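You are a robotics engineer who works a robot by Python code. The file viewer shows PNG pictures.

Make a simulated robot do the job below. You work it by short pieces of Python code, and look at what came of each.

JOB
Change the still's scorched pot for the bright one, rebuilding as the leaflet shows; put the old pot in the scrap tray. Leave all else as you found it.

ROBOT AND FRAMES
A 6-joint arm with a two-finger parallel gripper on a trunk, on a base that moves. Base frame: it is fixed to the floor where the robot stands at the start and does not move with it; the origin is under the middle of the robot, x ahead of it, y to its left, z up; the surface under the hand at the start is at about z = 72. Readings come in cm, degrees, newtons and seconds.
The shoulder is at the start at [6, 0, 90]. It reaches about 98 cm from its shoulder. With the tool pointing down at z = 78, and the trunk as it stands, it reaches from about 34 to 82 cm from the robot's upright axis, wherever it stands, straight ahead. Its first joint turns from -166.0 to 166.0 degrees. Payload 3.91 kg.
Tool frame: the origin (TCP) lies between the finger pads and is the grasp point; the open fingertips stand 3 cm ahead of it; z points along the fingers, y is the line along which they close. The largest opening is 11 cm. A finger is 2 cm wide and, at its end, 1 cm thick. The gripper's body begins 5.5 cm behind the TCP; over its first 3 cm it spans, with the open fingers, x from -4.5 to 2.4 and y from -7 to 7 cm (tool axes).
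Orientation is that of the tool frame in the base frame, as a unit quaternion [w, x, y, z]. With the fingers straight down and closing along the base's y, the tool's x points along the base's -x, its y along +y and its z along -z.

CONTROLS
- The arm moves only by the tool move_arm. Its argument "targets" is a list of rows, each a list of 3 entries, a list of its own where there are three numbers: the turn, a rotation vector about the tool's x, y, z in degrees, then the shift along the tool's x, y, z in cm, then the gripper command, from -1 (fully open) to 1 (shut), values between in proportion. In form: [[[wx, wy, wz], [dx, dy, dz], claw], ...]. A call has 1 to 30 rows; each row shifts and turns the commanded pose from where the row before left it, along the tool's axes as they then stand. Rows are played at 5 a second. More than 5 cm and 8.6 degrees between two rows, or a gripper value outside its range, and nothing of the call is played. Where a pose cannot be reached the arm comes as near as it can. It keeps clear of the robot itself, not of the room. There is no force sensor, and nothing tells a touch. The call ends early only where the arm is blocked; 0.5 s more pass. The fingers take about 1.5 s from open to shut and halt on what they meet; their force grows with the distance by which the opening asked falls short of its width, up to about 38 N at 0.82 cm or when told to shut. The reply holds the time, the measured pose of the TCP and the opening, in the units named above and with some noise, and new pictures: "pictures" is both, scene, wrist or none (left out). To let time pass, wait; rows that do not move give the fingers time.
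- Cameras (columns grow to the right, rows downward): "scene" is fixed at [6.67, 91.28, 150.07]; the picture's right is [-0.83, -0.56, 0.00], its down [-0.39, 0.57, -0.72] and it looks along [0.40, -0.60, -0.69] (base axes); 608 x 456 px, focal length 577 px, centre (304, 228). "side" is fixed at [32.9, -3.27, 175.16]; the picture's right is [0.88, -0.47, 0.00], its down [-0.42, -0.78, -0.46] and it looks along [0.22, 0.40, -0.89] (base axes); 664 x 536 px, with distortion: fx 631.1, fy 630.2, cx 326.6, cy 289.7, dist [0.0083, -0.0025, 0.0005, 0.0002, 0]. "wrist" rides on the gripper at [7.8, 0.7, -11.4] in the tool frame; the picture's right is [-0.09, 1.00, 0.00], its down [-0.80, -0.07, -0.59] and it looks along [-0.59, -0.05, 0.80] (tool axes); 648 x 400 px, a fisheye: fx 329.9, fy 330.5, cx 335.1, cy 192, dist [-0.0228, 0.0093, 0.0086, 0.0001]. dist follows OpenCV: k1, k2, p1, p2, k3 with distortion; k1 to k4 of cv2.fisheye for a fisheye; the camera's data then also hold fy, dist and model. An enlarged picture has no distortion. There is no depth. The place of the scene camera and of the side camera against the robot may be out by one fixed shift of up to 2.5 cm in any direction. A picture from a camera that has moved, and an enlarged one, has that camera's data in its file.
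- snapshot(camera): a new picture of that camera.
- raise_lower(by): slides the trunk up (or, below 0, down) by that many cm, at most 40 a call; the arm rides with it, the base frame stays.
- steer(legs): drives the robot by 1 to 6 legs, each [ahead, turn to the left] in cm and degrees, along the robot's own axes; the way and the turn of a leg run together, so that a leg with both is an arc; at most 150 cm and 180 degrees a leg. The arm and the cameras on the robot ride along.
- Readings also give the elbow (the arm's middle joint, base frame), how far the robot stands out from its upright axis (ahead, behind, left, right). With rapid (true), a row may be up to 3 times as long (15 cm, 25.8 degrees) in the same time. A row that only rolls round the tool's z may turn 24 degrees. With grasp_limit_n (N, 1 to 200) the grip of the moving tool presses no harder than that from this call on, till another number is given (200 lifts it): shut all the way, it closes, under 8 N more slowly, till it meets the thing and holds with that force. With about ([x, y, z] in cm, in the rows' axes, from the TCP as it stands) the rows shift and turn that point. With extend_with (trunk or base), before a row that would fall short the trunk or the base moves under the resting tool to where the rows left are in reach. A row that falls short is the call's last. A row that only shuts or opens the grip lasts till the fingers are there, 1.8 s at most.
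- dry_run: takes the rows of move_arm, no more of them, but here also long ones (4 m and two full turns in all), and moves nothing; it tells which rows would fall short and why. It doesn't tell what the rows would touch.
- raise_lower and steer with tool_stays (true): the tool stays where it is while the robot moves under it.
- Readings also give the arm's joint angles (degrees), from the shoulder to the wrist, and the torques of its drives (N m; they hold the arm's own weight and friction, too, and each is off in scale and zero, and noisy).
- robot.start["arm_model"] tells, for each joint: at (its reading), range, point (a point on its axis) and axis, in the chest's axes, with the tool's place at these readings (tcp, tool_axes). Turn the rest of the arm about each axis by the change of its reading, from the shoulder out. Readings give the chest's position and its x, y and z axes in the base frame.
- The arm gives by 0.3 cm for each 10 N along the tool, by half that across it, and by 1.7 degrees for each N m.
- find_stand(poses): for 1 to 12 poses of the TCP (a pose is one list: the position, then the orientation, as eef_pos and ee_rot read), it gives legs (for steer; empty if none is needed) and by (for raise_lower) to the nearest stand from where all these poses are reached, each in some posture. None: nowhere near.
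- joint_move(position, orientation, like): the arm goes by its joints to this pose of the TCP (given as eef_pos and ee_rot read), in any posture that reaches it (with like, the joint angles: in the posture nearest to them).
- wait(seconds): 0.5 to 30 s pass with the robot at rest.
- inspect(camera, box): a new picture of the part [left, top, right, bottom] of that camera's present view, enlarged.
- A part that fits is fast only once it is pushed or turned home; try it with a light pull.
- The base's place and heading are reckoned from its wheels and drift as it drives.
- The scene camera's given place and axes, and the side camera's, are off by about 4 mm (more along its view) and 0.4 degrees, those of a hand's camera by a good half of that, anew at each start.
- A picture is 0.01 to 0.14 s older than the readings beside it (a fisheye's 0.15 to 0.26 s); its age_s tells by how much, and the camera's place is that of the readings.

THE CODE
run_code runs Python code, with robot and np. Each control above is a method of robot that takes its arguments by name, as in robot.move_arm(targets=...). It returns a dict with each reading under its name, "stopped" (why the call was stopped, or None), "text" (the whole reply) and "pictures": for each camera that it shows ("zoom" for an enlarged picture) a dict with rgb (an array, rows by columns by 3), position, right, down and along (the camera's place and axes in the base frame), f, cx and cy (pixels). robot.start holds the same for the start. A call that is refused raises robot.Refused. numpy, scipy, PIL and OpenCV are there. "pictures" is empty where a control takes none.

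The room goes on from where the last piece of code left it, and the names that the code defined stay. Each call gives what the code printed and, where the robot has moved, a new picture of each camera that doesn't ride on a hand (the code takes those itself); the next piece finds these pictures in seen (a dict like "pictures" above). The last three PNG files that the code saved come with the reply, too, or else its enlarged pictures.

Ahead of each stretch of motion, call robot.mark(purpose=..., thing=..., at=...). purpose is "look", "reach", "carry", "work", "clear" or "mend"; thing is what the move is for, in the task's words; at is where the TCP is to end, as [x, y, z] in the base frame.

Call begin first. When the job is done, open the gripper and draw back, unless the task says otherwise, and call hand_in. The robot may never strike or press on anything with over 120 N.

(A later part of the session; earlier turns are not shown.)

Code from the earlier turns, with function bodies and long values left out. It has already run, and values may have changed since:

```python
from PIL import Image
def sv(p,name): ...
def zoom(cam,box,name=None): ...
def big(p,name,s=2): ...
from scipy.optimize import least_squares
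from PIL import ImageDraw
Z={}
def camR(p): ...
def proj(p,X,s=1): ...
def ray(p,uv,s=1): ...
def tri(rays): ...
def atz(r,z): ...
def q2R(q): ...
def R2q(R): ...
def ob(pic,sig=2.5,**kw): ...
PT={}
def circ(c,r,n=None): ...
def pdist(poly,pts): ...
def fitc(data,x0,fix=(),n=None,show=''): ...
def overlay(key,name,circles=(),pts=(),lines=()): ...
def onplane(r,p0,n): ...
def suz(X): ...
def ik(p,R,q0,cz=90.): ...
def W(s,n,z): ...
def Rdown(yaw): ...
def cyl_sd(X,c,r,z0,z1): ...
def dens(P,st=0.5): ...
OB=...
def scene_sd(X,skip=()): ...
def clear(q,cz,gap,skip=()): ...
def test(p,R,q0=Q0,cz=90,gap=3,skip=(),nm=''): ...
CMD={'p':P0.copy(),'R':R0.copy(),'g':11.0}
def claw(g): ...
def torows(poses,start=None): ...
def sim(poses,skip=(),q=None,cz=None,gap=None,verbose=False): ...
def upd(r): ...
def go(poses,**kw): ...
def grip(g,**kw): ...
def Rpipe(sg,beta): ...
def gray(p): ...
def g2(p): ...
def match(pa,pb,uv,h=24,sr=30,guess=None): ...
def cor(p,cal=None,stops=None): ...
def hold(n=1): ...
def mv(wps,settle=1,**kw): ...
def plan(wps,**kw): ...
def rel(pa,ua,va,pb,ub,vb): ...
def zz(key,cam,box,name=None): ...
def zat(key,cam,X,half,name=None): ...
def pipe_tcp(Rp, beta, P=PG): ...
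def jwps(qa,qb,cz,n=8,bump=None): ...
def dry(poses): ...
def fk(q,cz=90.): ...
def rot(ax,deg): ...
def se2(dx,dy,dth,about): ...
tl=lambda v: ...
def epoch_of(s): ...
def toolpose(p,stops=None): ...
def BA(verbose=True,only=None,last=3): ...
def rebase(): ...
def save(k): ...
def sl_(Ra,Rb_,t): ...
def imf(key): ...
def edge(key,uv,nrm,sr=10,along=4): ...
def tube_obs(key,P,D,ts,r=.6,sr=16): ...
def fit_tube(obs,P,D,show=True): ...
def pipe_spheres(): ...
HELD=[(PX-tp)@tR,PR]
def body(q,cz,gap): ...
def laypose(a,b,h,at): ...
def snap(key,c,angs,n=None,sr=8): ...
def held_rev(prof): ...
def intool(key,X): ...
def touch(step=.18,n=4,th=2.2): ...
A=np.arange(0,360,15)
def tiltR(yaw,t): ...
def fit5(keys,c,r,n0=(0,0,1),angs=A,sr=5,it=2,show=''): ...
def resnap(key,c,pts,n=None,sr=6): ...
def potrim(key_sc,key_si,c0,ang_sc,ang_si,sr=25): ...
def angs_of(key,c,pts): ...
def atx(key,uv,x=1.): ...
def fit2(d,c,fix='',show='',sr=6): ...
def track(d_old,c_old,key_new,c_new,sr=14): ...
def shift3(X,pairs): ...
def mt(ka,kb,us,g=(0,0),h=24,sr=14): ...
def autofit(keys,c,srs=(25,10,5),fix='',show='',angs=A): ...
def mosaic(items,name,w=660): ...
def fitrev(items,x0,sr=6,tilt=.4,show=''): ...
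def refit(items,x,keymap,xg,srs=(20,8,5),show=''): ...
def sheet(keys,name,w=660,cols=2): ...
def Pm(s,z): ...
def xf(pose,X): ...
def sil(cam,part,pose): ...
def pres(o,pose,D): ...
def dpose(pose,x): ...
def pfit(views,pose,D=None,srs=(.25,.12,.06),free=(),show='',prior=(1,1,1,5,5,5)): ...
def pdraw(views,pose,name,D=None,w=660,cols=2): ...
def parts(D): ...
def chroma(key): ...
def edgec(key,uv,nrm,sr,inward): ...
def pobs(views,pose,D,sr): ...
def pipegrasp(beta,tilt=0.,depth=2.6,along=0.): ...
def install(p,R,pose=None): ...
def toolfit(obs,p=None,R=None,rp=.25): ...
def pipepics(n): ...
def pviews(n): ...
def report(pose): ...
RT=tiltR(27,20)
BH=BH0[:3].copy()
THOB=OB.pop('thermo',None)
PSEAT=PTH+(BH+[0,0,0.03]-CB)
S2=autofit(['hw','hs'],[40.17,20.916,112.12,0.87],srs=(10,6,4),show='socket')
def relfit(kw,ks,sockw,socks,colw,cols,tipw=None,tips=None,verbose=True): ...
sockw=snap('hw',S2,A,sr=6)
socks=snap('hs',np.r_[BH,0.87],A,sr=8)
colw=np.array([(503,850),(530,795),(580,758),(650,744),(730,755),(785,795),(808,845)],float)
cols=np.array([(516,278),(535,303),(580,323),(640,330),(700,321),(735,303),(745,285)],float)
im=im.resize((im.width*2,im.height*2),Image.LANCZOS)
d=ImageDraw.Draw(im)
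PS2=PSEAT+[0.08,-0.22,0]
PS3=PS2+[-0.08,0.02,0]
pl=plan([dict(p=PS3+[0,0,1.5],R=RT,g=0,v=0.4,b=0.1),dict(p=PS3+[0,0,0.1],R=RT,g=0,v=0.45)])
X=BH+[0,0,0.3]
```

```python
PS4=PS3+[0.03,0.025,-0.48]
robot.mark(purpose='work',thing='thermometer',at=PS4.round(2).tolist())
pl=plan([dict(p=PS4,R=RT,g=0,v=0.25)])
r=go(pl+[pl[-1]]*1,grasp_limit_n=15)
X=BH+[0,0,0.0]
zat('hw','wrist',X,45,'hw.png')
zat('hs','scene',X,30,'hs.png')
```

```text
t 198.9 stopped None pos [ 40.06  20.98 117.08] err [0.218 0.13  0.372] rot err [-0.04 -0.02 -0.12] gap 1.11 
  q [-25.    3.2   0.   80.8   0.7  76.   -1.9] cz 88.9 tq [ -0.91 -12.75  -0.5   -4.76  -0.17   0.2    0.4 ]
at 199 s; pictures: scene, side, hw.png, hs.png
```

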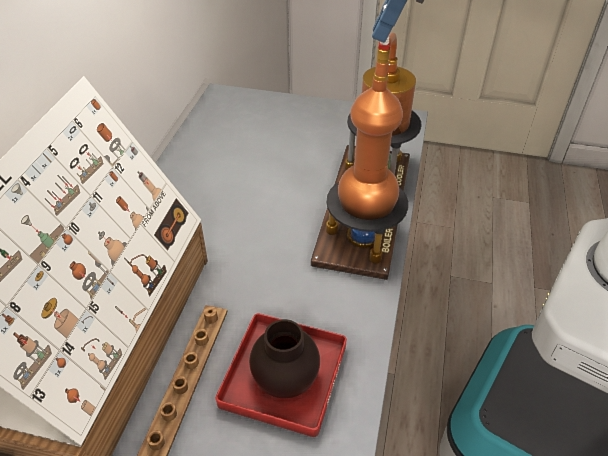

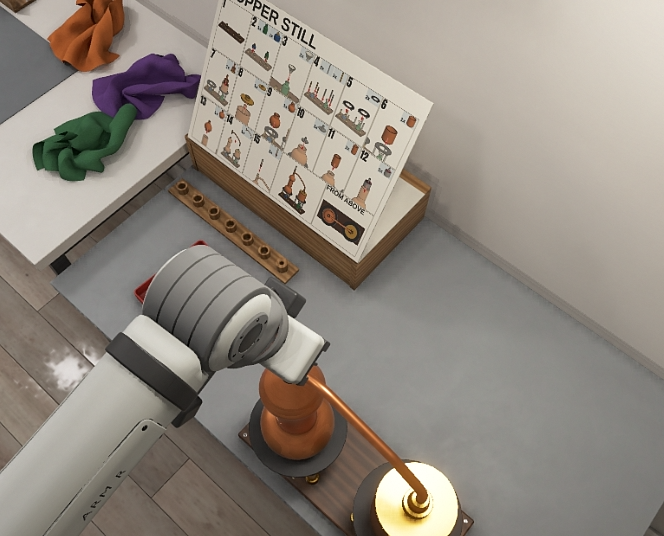

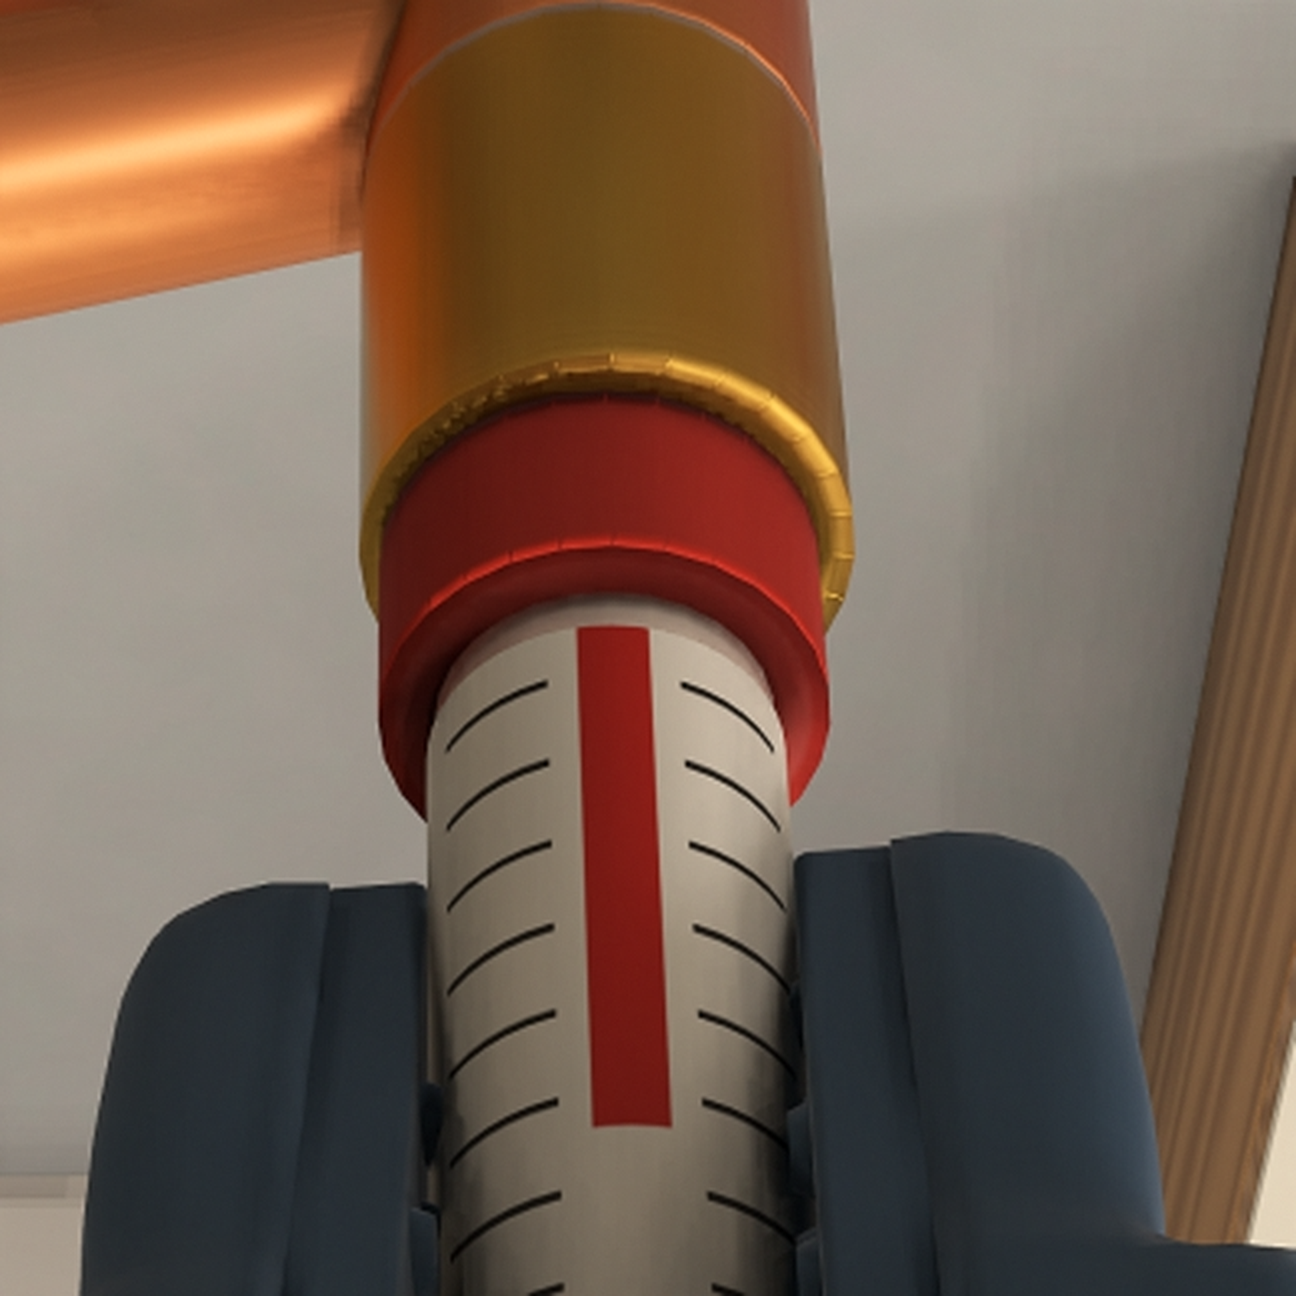

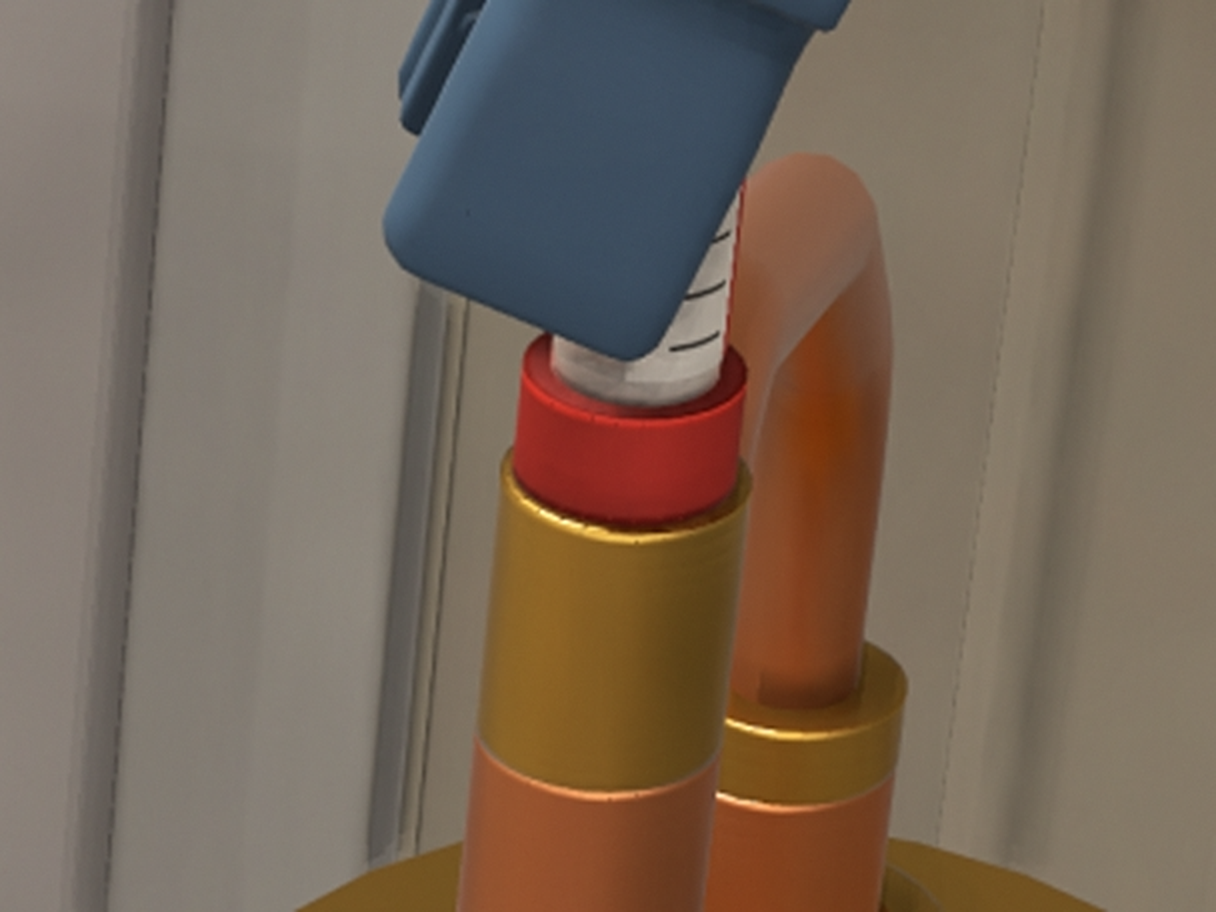

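```python
HELD[:]=[]
print(type(THOB), THOB)
P_=PS4+[0,0,0.2]
END=np.array([30.0,30.0,127.0])
wps=[dict(p=P_-3.5*RT[:,2]+[0,0,1.5],R=RT,g=3.6,v=1.6,b=1.5),dict(p=P_-7*RT[:,2]+[0,0,2.0],R=RT,g=6,v=3.0,b=3),dict(p=END,R=RT,g=11,v=3.5)]
pl=plan(wps,start=dict(p=P_,R=RT,g=3.2)); print(len(pl)); sim(pl); 
for p,R,g in pl: print(np.round(p,2),round(float(g),1))
print(dry(pl))
```

```text
<class 'list'> [(array([51.946, 51.737, 74.619]), 1.2, 72, 81)]
11
11 rows; q min [-43.   3.   0.  64.  -5.  76.  -2.] max [-24.   4.   0.  81.   1.  93.  15.] max dq [5. 1. 0. 4. 2. 3. 4.] end [-43.   4.   0.  64.  -5.  93.  15.]
   [(2.6, 'pipe', 'finger', 0), (7.3, 'head', 'finger', 0), (15.8, 'column', 'finger', 0), (22.1, 'cooler', 'finger', 0), (22.7, 'pot', 'finger', 0)]
[ 39.67  20.76 117.67] 3.3
[ 39.36  20.6  119.08] 3.4
[ 39.04  20.44 120.51] 3.5
[ 38.69  20.26 121.95] 3.9
[ 38.11  20.   124.  ] 5.1
[ 36.9   20.87 125.6 ] 6.5
[ 34.99  23.37 126.02] 7.8
[ 33.07  25.93 126.4 ] 9.0
[ 31.44  28.09 126.72] 10.1
[ 30.41  29.45 126.92] 10.7
[ 30.  30. 127.] 11.0
every row is in reach
at 199 s; pictures: scene, side
```

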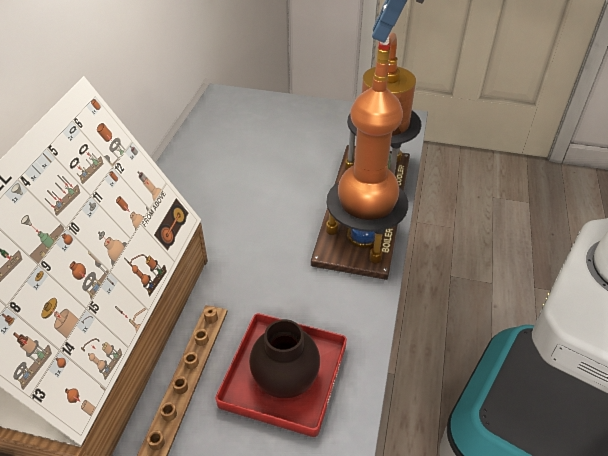

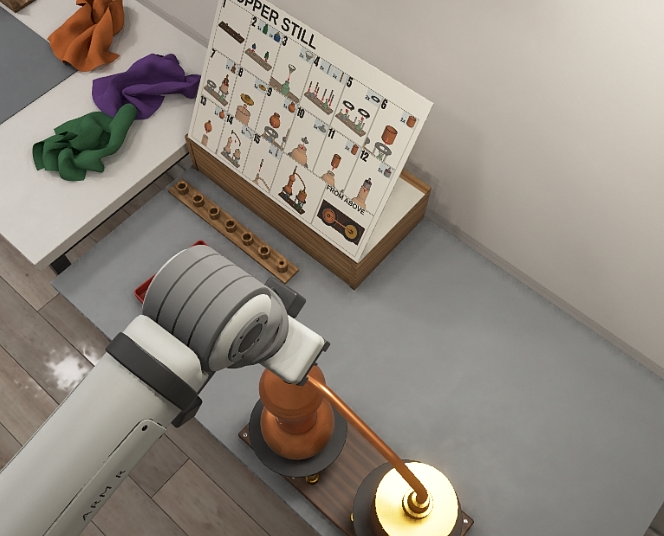

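```python
OB['thermo']=[(BH.copy(),0.62,112.3,118.5)]
sim(pl)
robot.mark(purpose='clear',thing='thermometer',at=END.tolist())
r=go([(P_,RT,0),(P_,RT,3.2)]+pl,grasp_limit_n=15)
zz('fs','scene',[300,0,460,120],'fs.png')
zat('fd','side',np.array([40.15,21.1,112]),60,'fd.png')
r=robot.snapshot(camera='wrist'); Image.fromarray(np.asarray(r['pictures']['wrist']['rgb']).astype(np.uint8)).resize((1296,800),Image.LANCZOS).save('fw.png')
```

```text
11 rows; q min [-43.   3.   0.  64.  -5.  76.  -2.] max [-24.   4.   0.  81.   1.  93.  15.] max dq [5. 1. 0. 4. 2. 3. 4.] end [-43.   4.   0.  64.  -5.  93.  15.]
   [(0.9, 'thermo', 'finger', 0), (2.6, 'pipe', 'finger', 0), (7.3, 'head', 'finger', 0), (15.8, 'column', 'finger', 0), (22.1, 'cooler', 'finger', 0)]
t 202.6 stopped None pos [ 30.18  30.26 127.02] err [0.18 0.26 0.02] rot err [-0.28 -0.33  0.3 ] gap 10.73 
  q [-43.6   4.    0.   63.2  -5.9  93.5  15. ] cz 88.89 tq [ -1.25 -14.66  -0.17  -6.    -0.18  -0.16   0.42]
at 203 s; pictures: scene, side, fs.png, fd.png, fw.png
```

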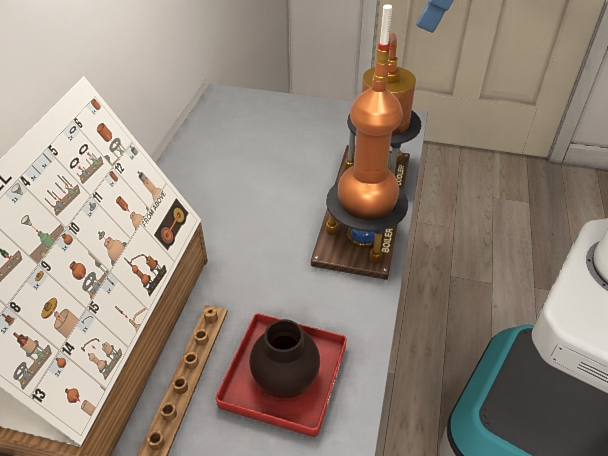

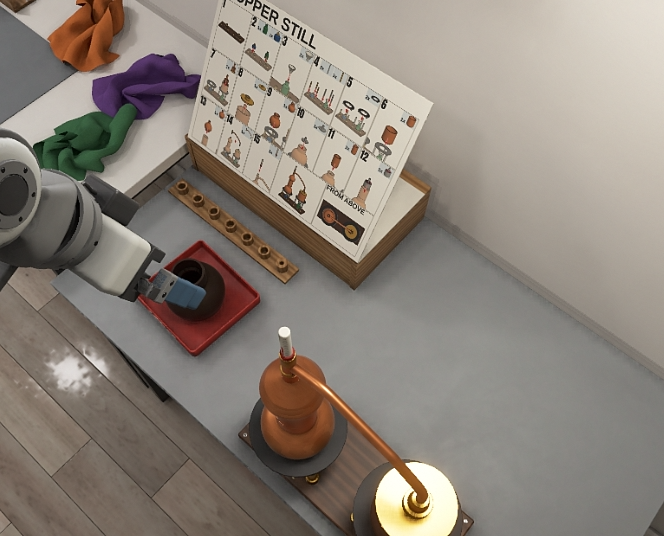

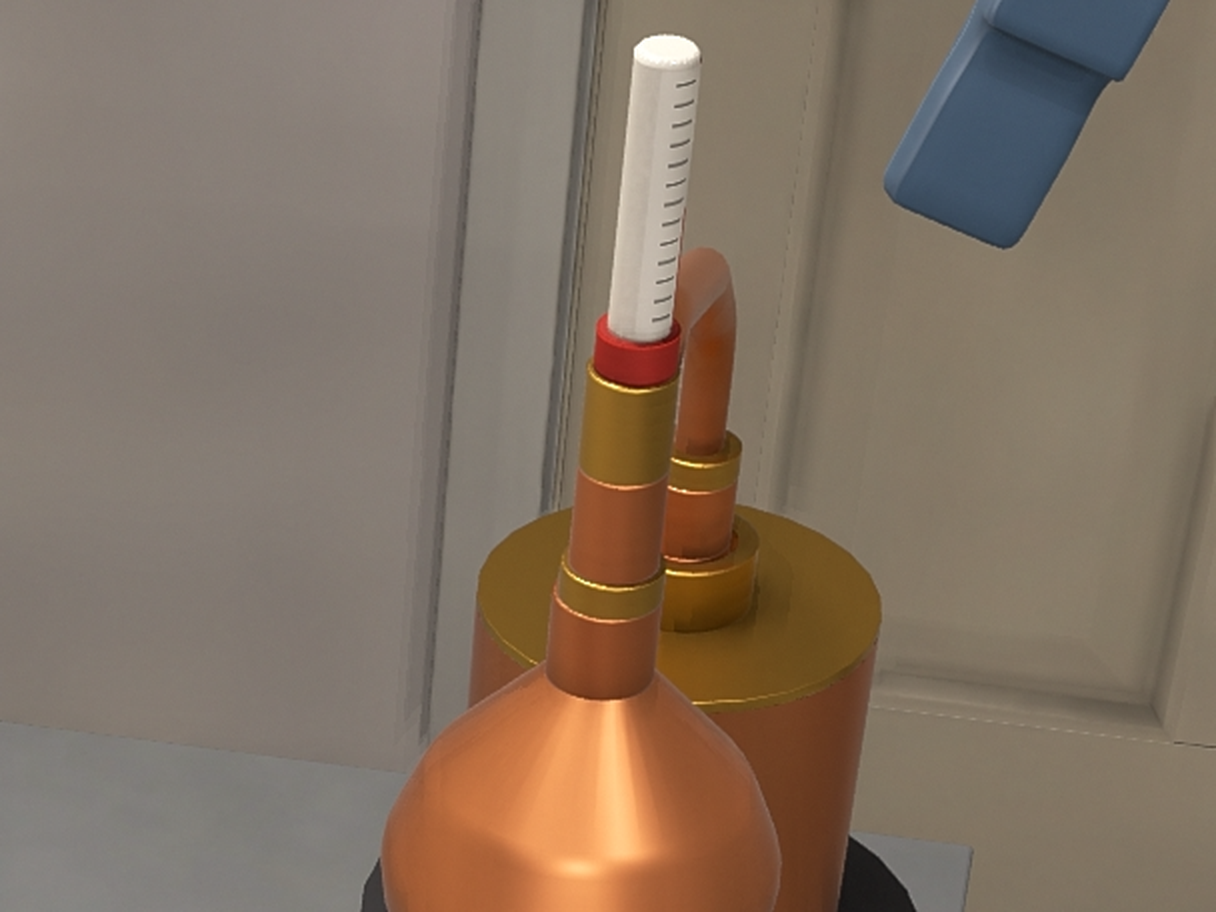

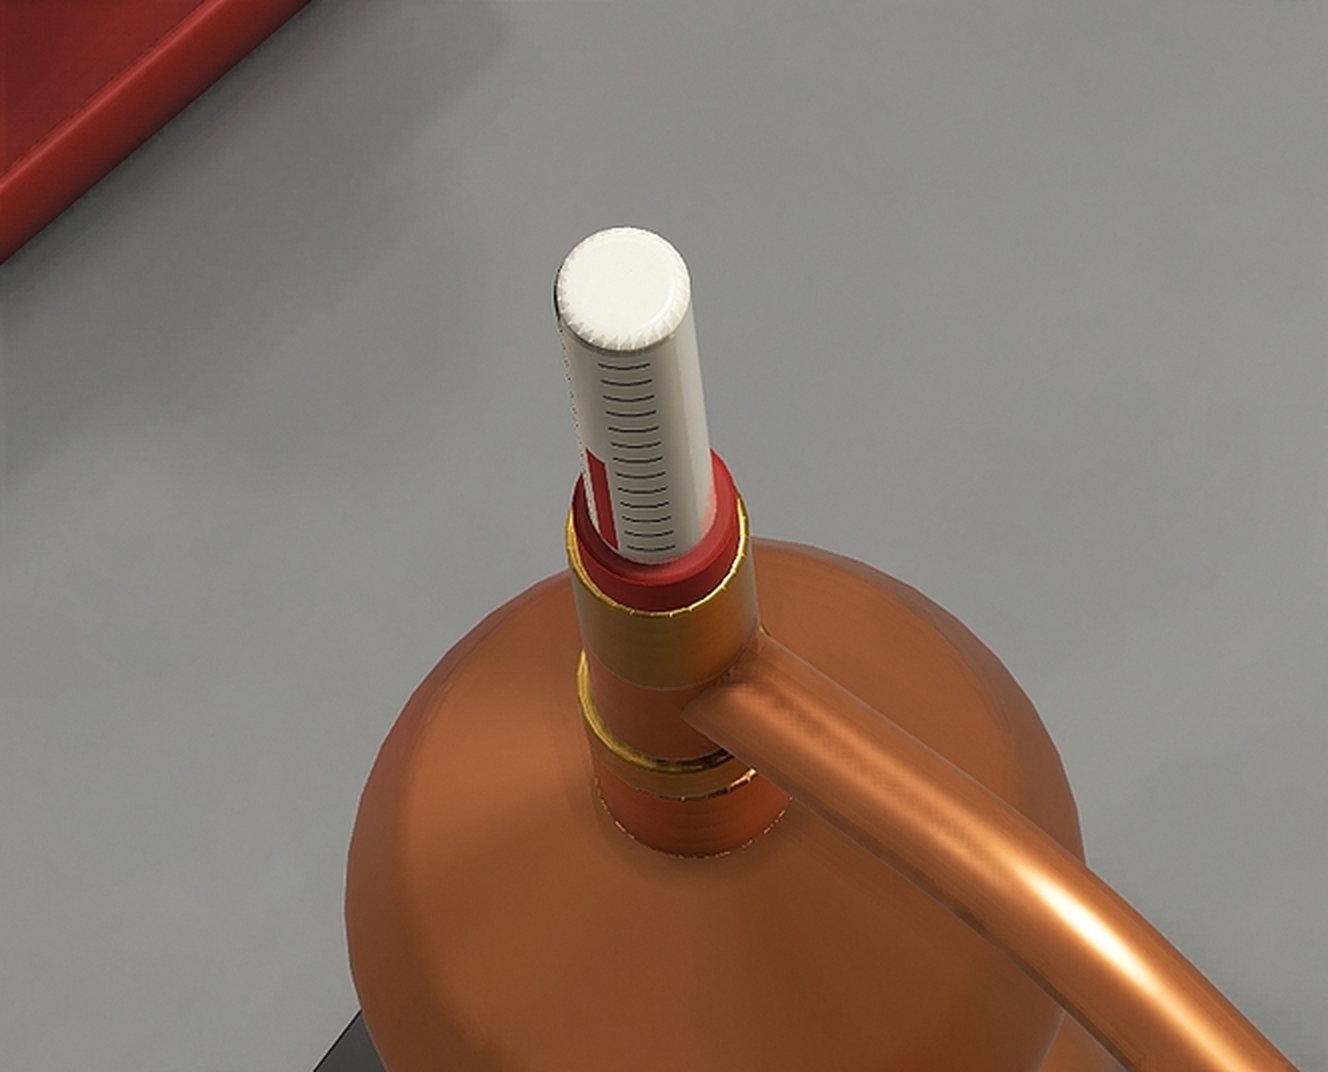

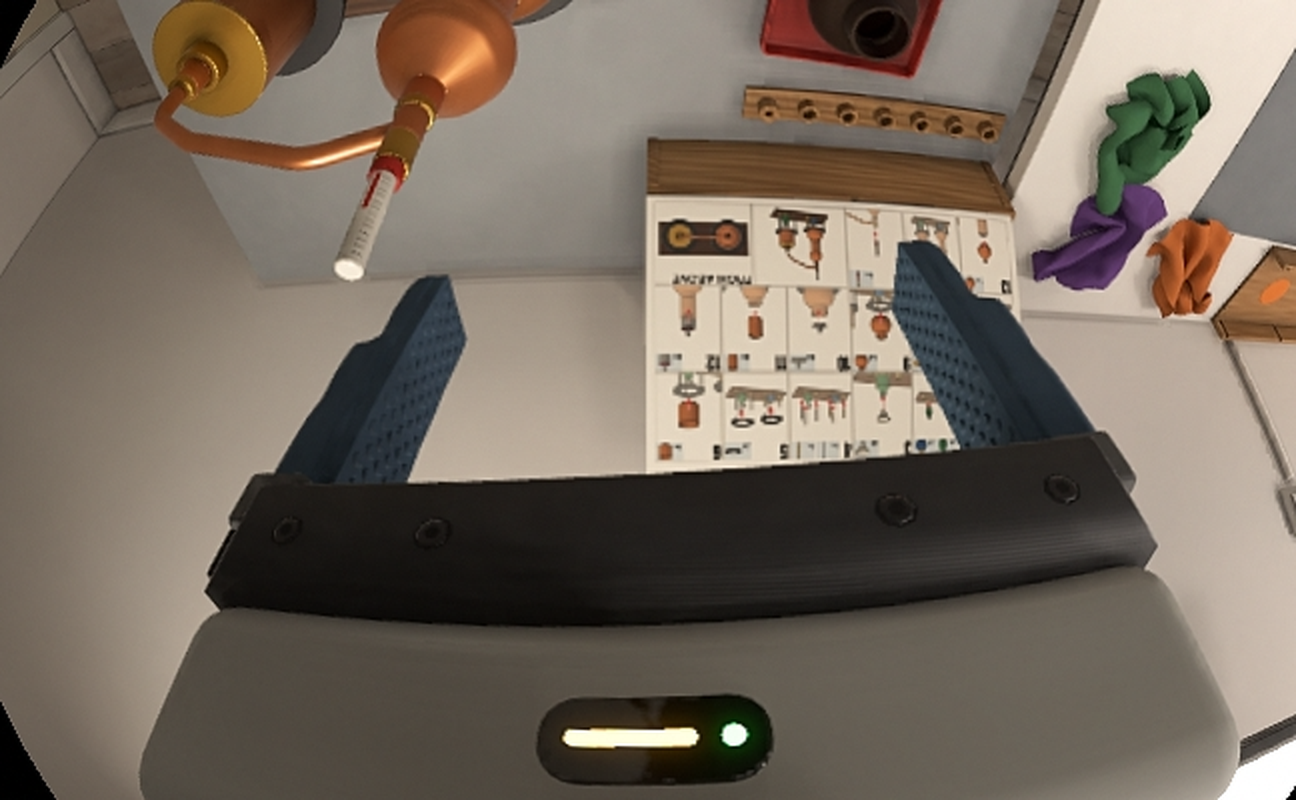

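```python
def im_(p): return Image.fromarray(np.asarray(p['rgb']).astype(np.uint8))
a=im_(robot.start['pictures']['scene']); b=im_(robot.snapshot(camera='scene')['pictures']['scene'])
c=im_(robot.start['pictures']['side']); d=im_(robot.snapshot(camera='side')['pictures']['side'])
M=Image.new('RGB',(1328,992)); M.paste(a,(0,0));M.paste(b,(664,0));M.paste(c,(0,456));M.paste(d,(664,456)); M.save('cmp.png')
X,e=tri([ray(cor(Z['fs']),(667,50),2),ray(cor(Z['fd']),(624,283),2)]); print('thermo top now',X,e,' at start',PT['TH'])
zz('g1','scene',[230,60,530,285],'g1.png')
zz('g2','side',[180,0,440,260],'g2.png')
```

```text
thermo top now [ 40.102  21.131 118.463] [0.012865985787544191, 0.012865985787551151]  at start [ 40.182  21.154 118.426]
at 203 s; pictures: cmp.png, g1.png, g2.png
```

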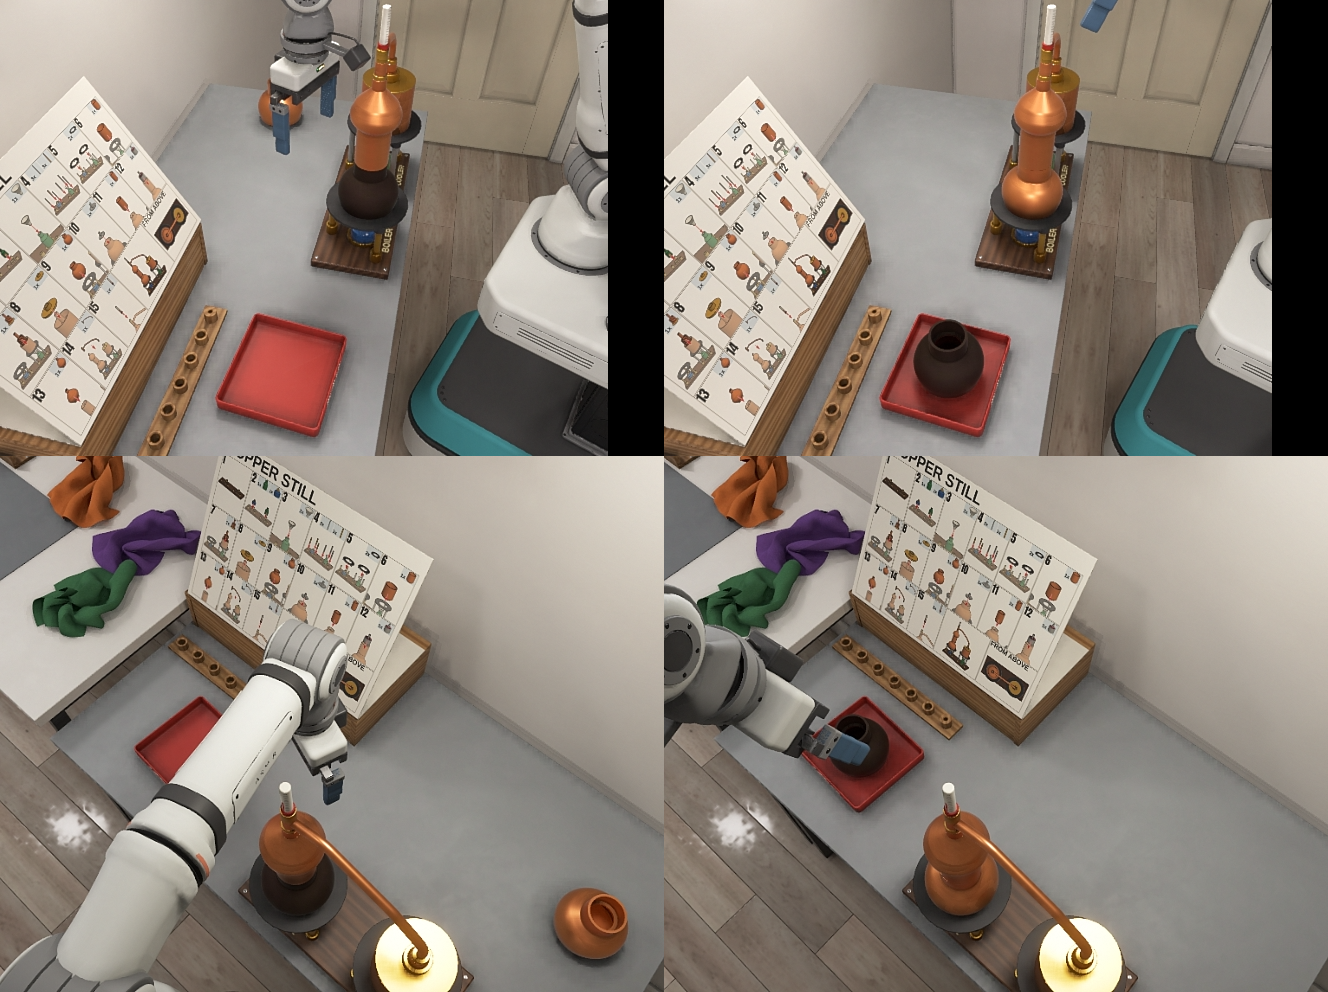

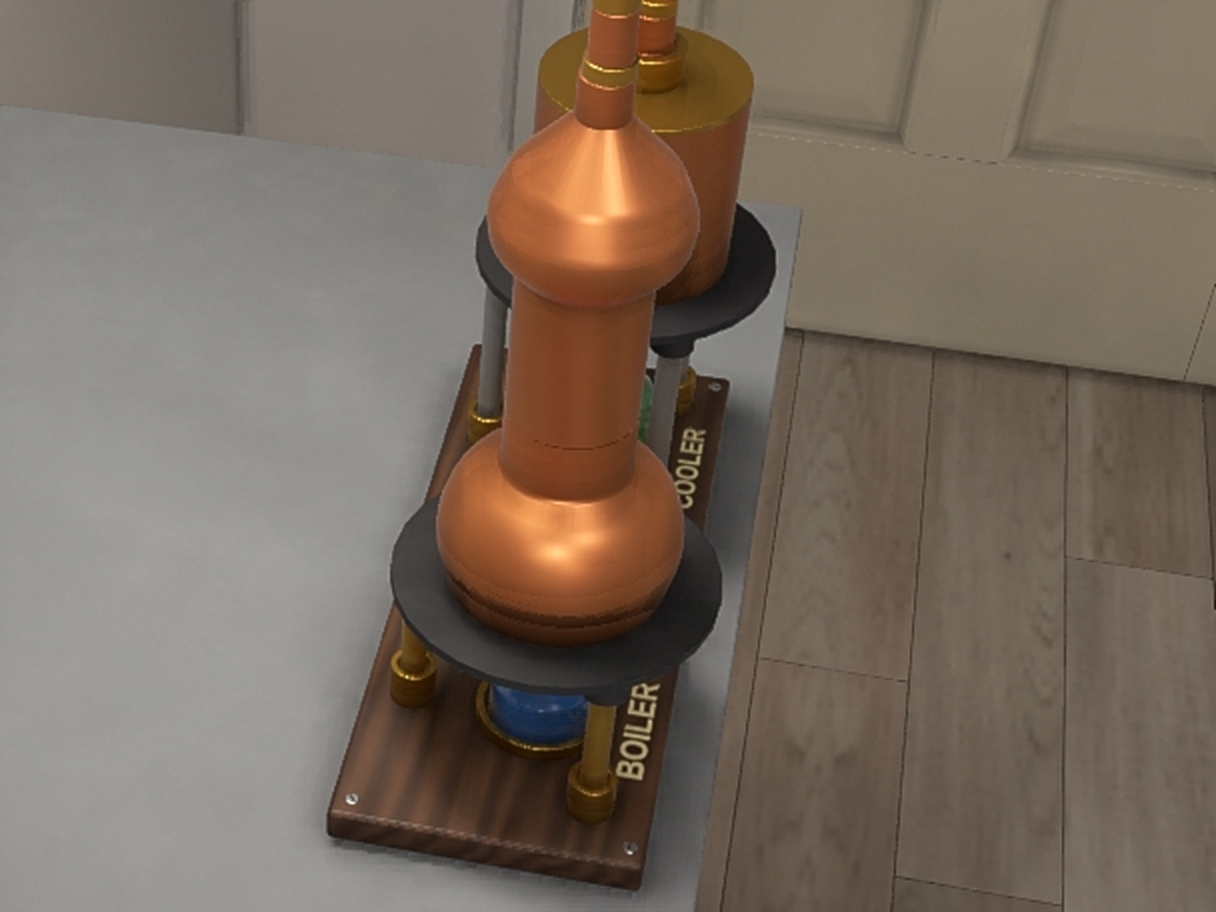

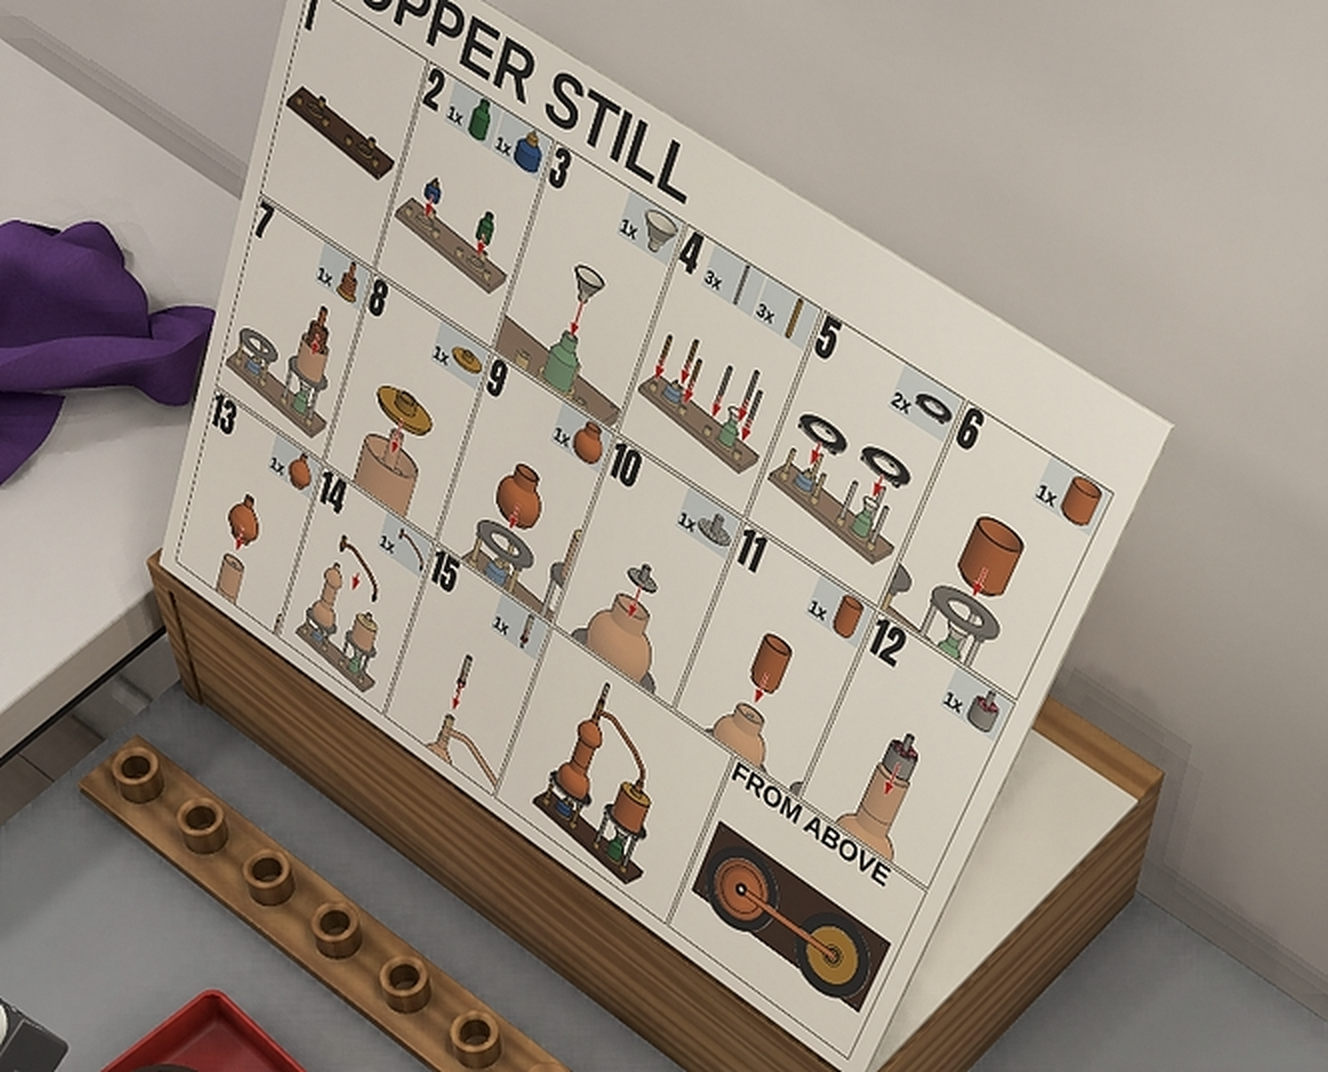

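Request:
hand_in()

```text
Handed in.
```

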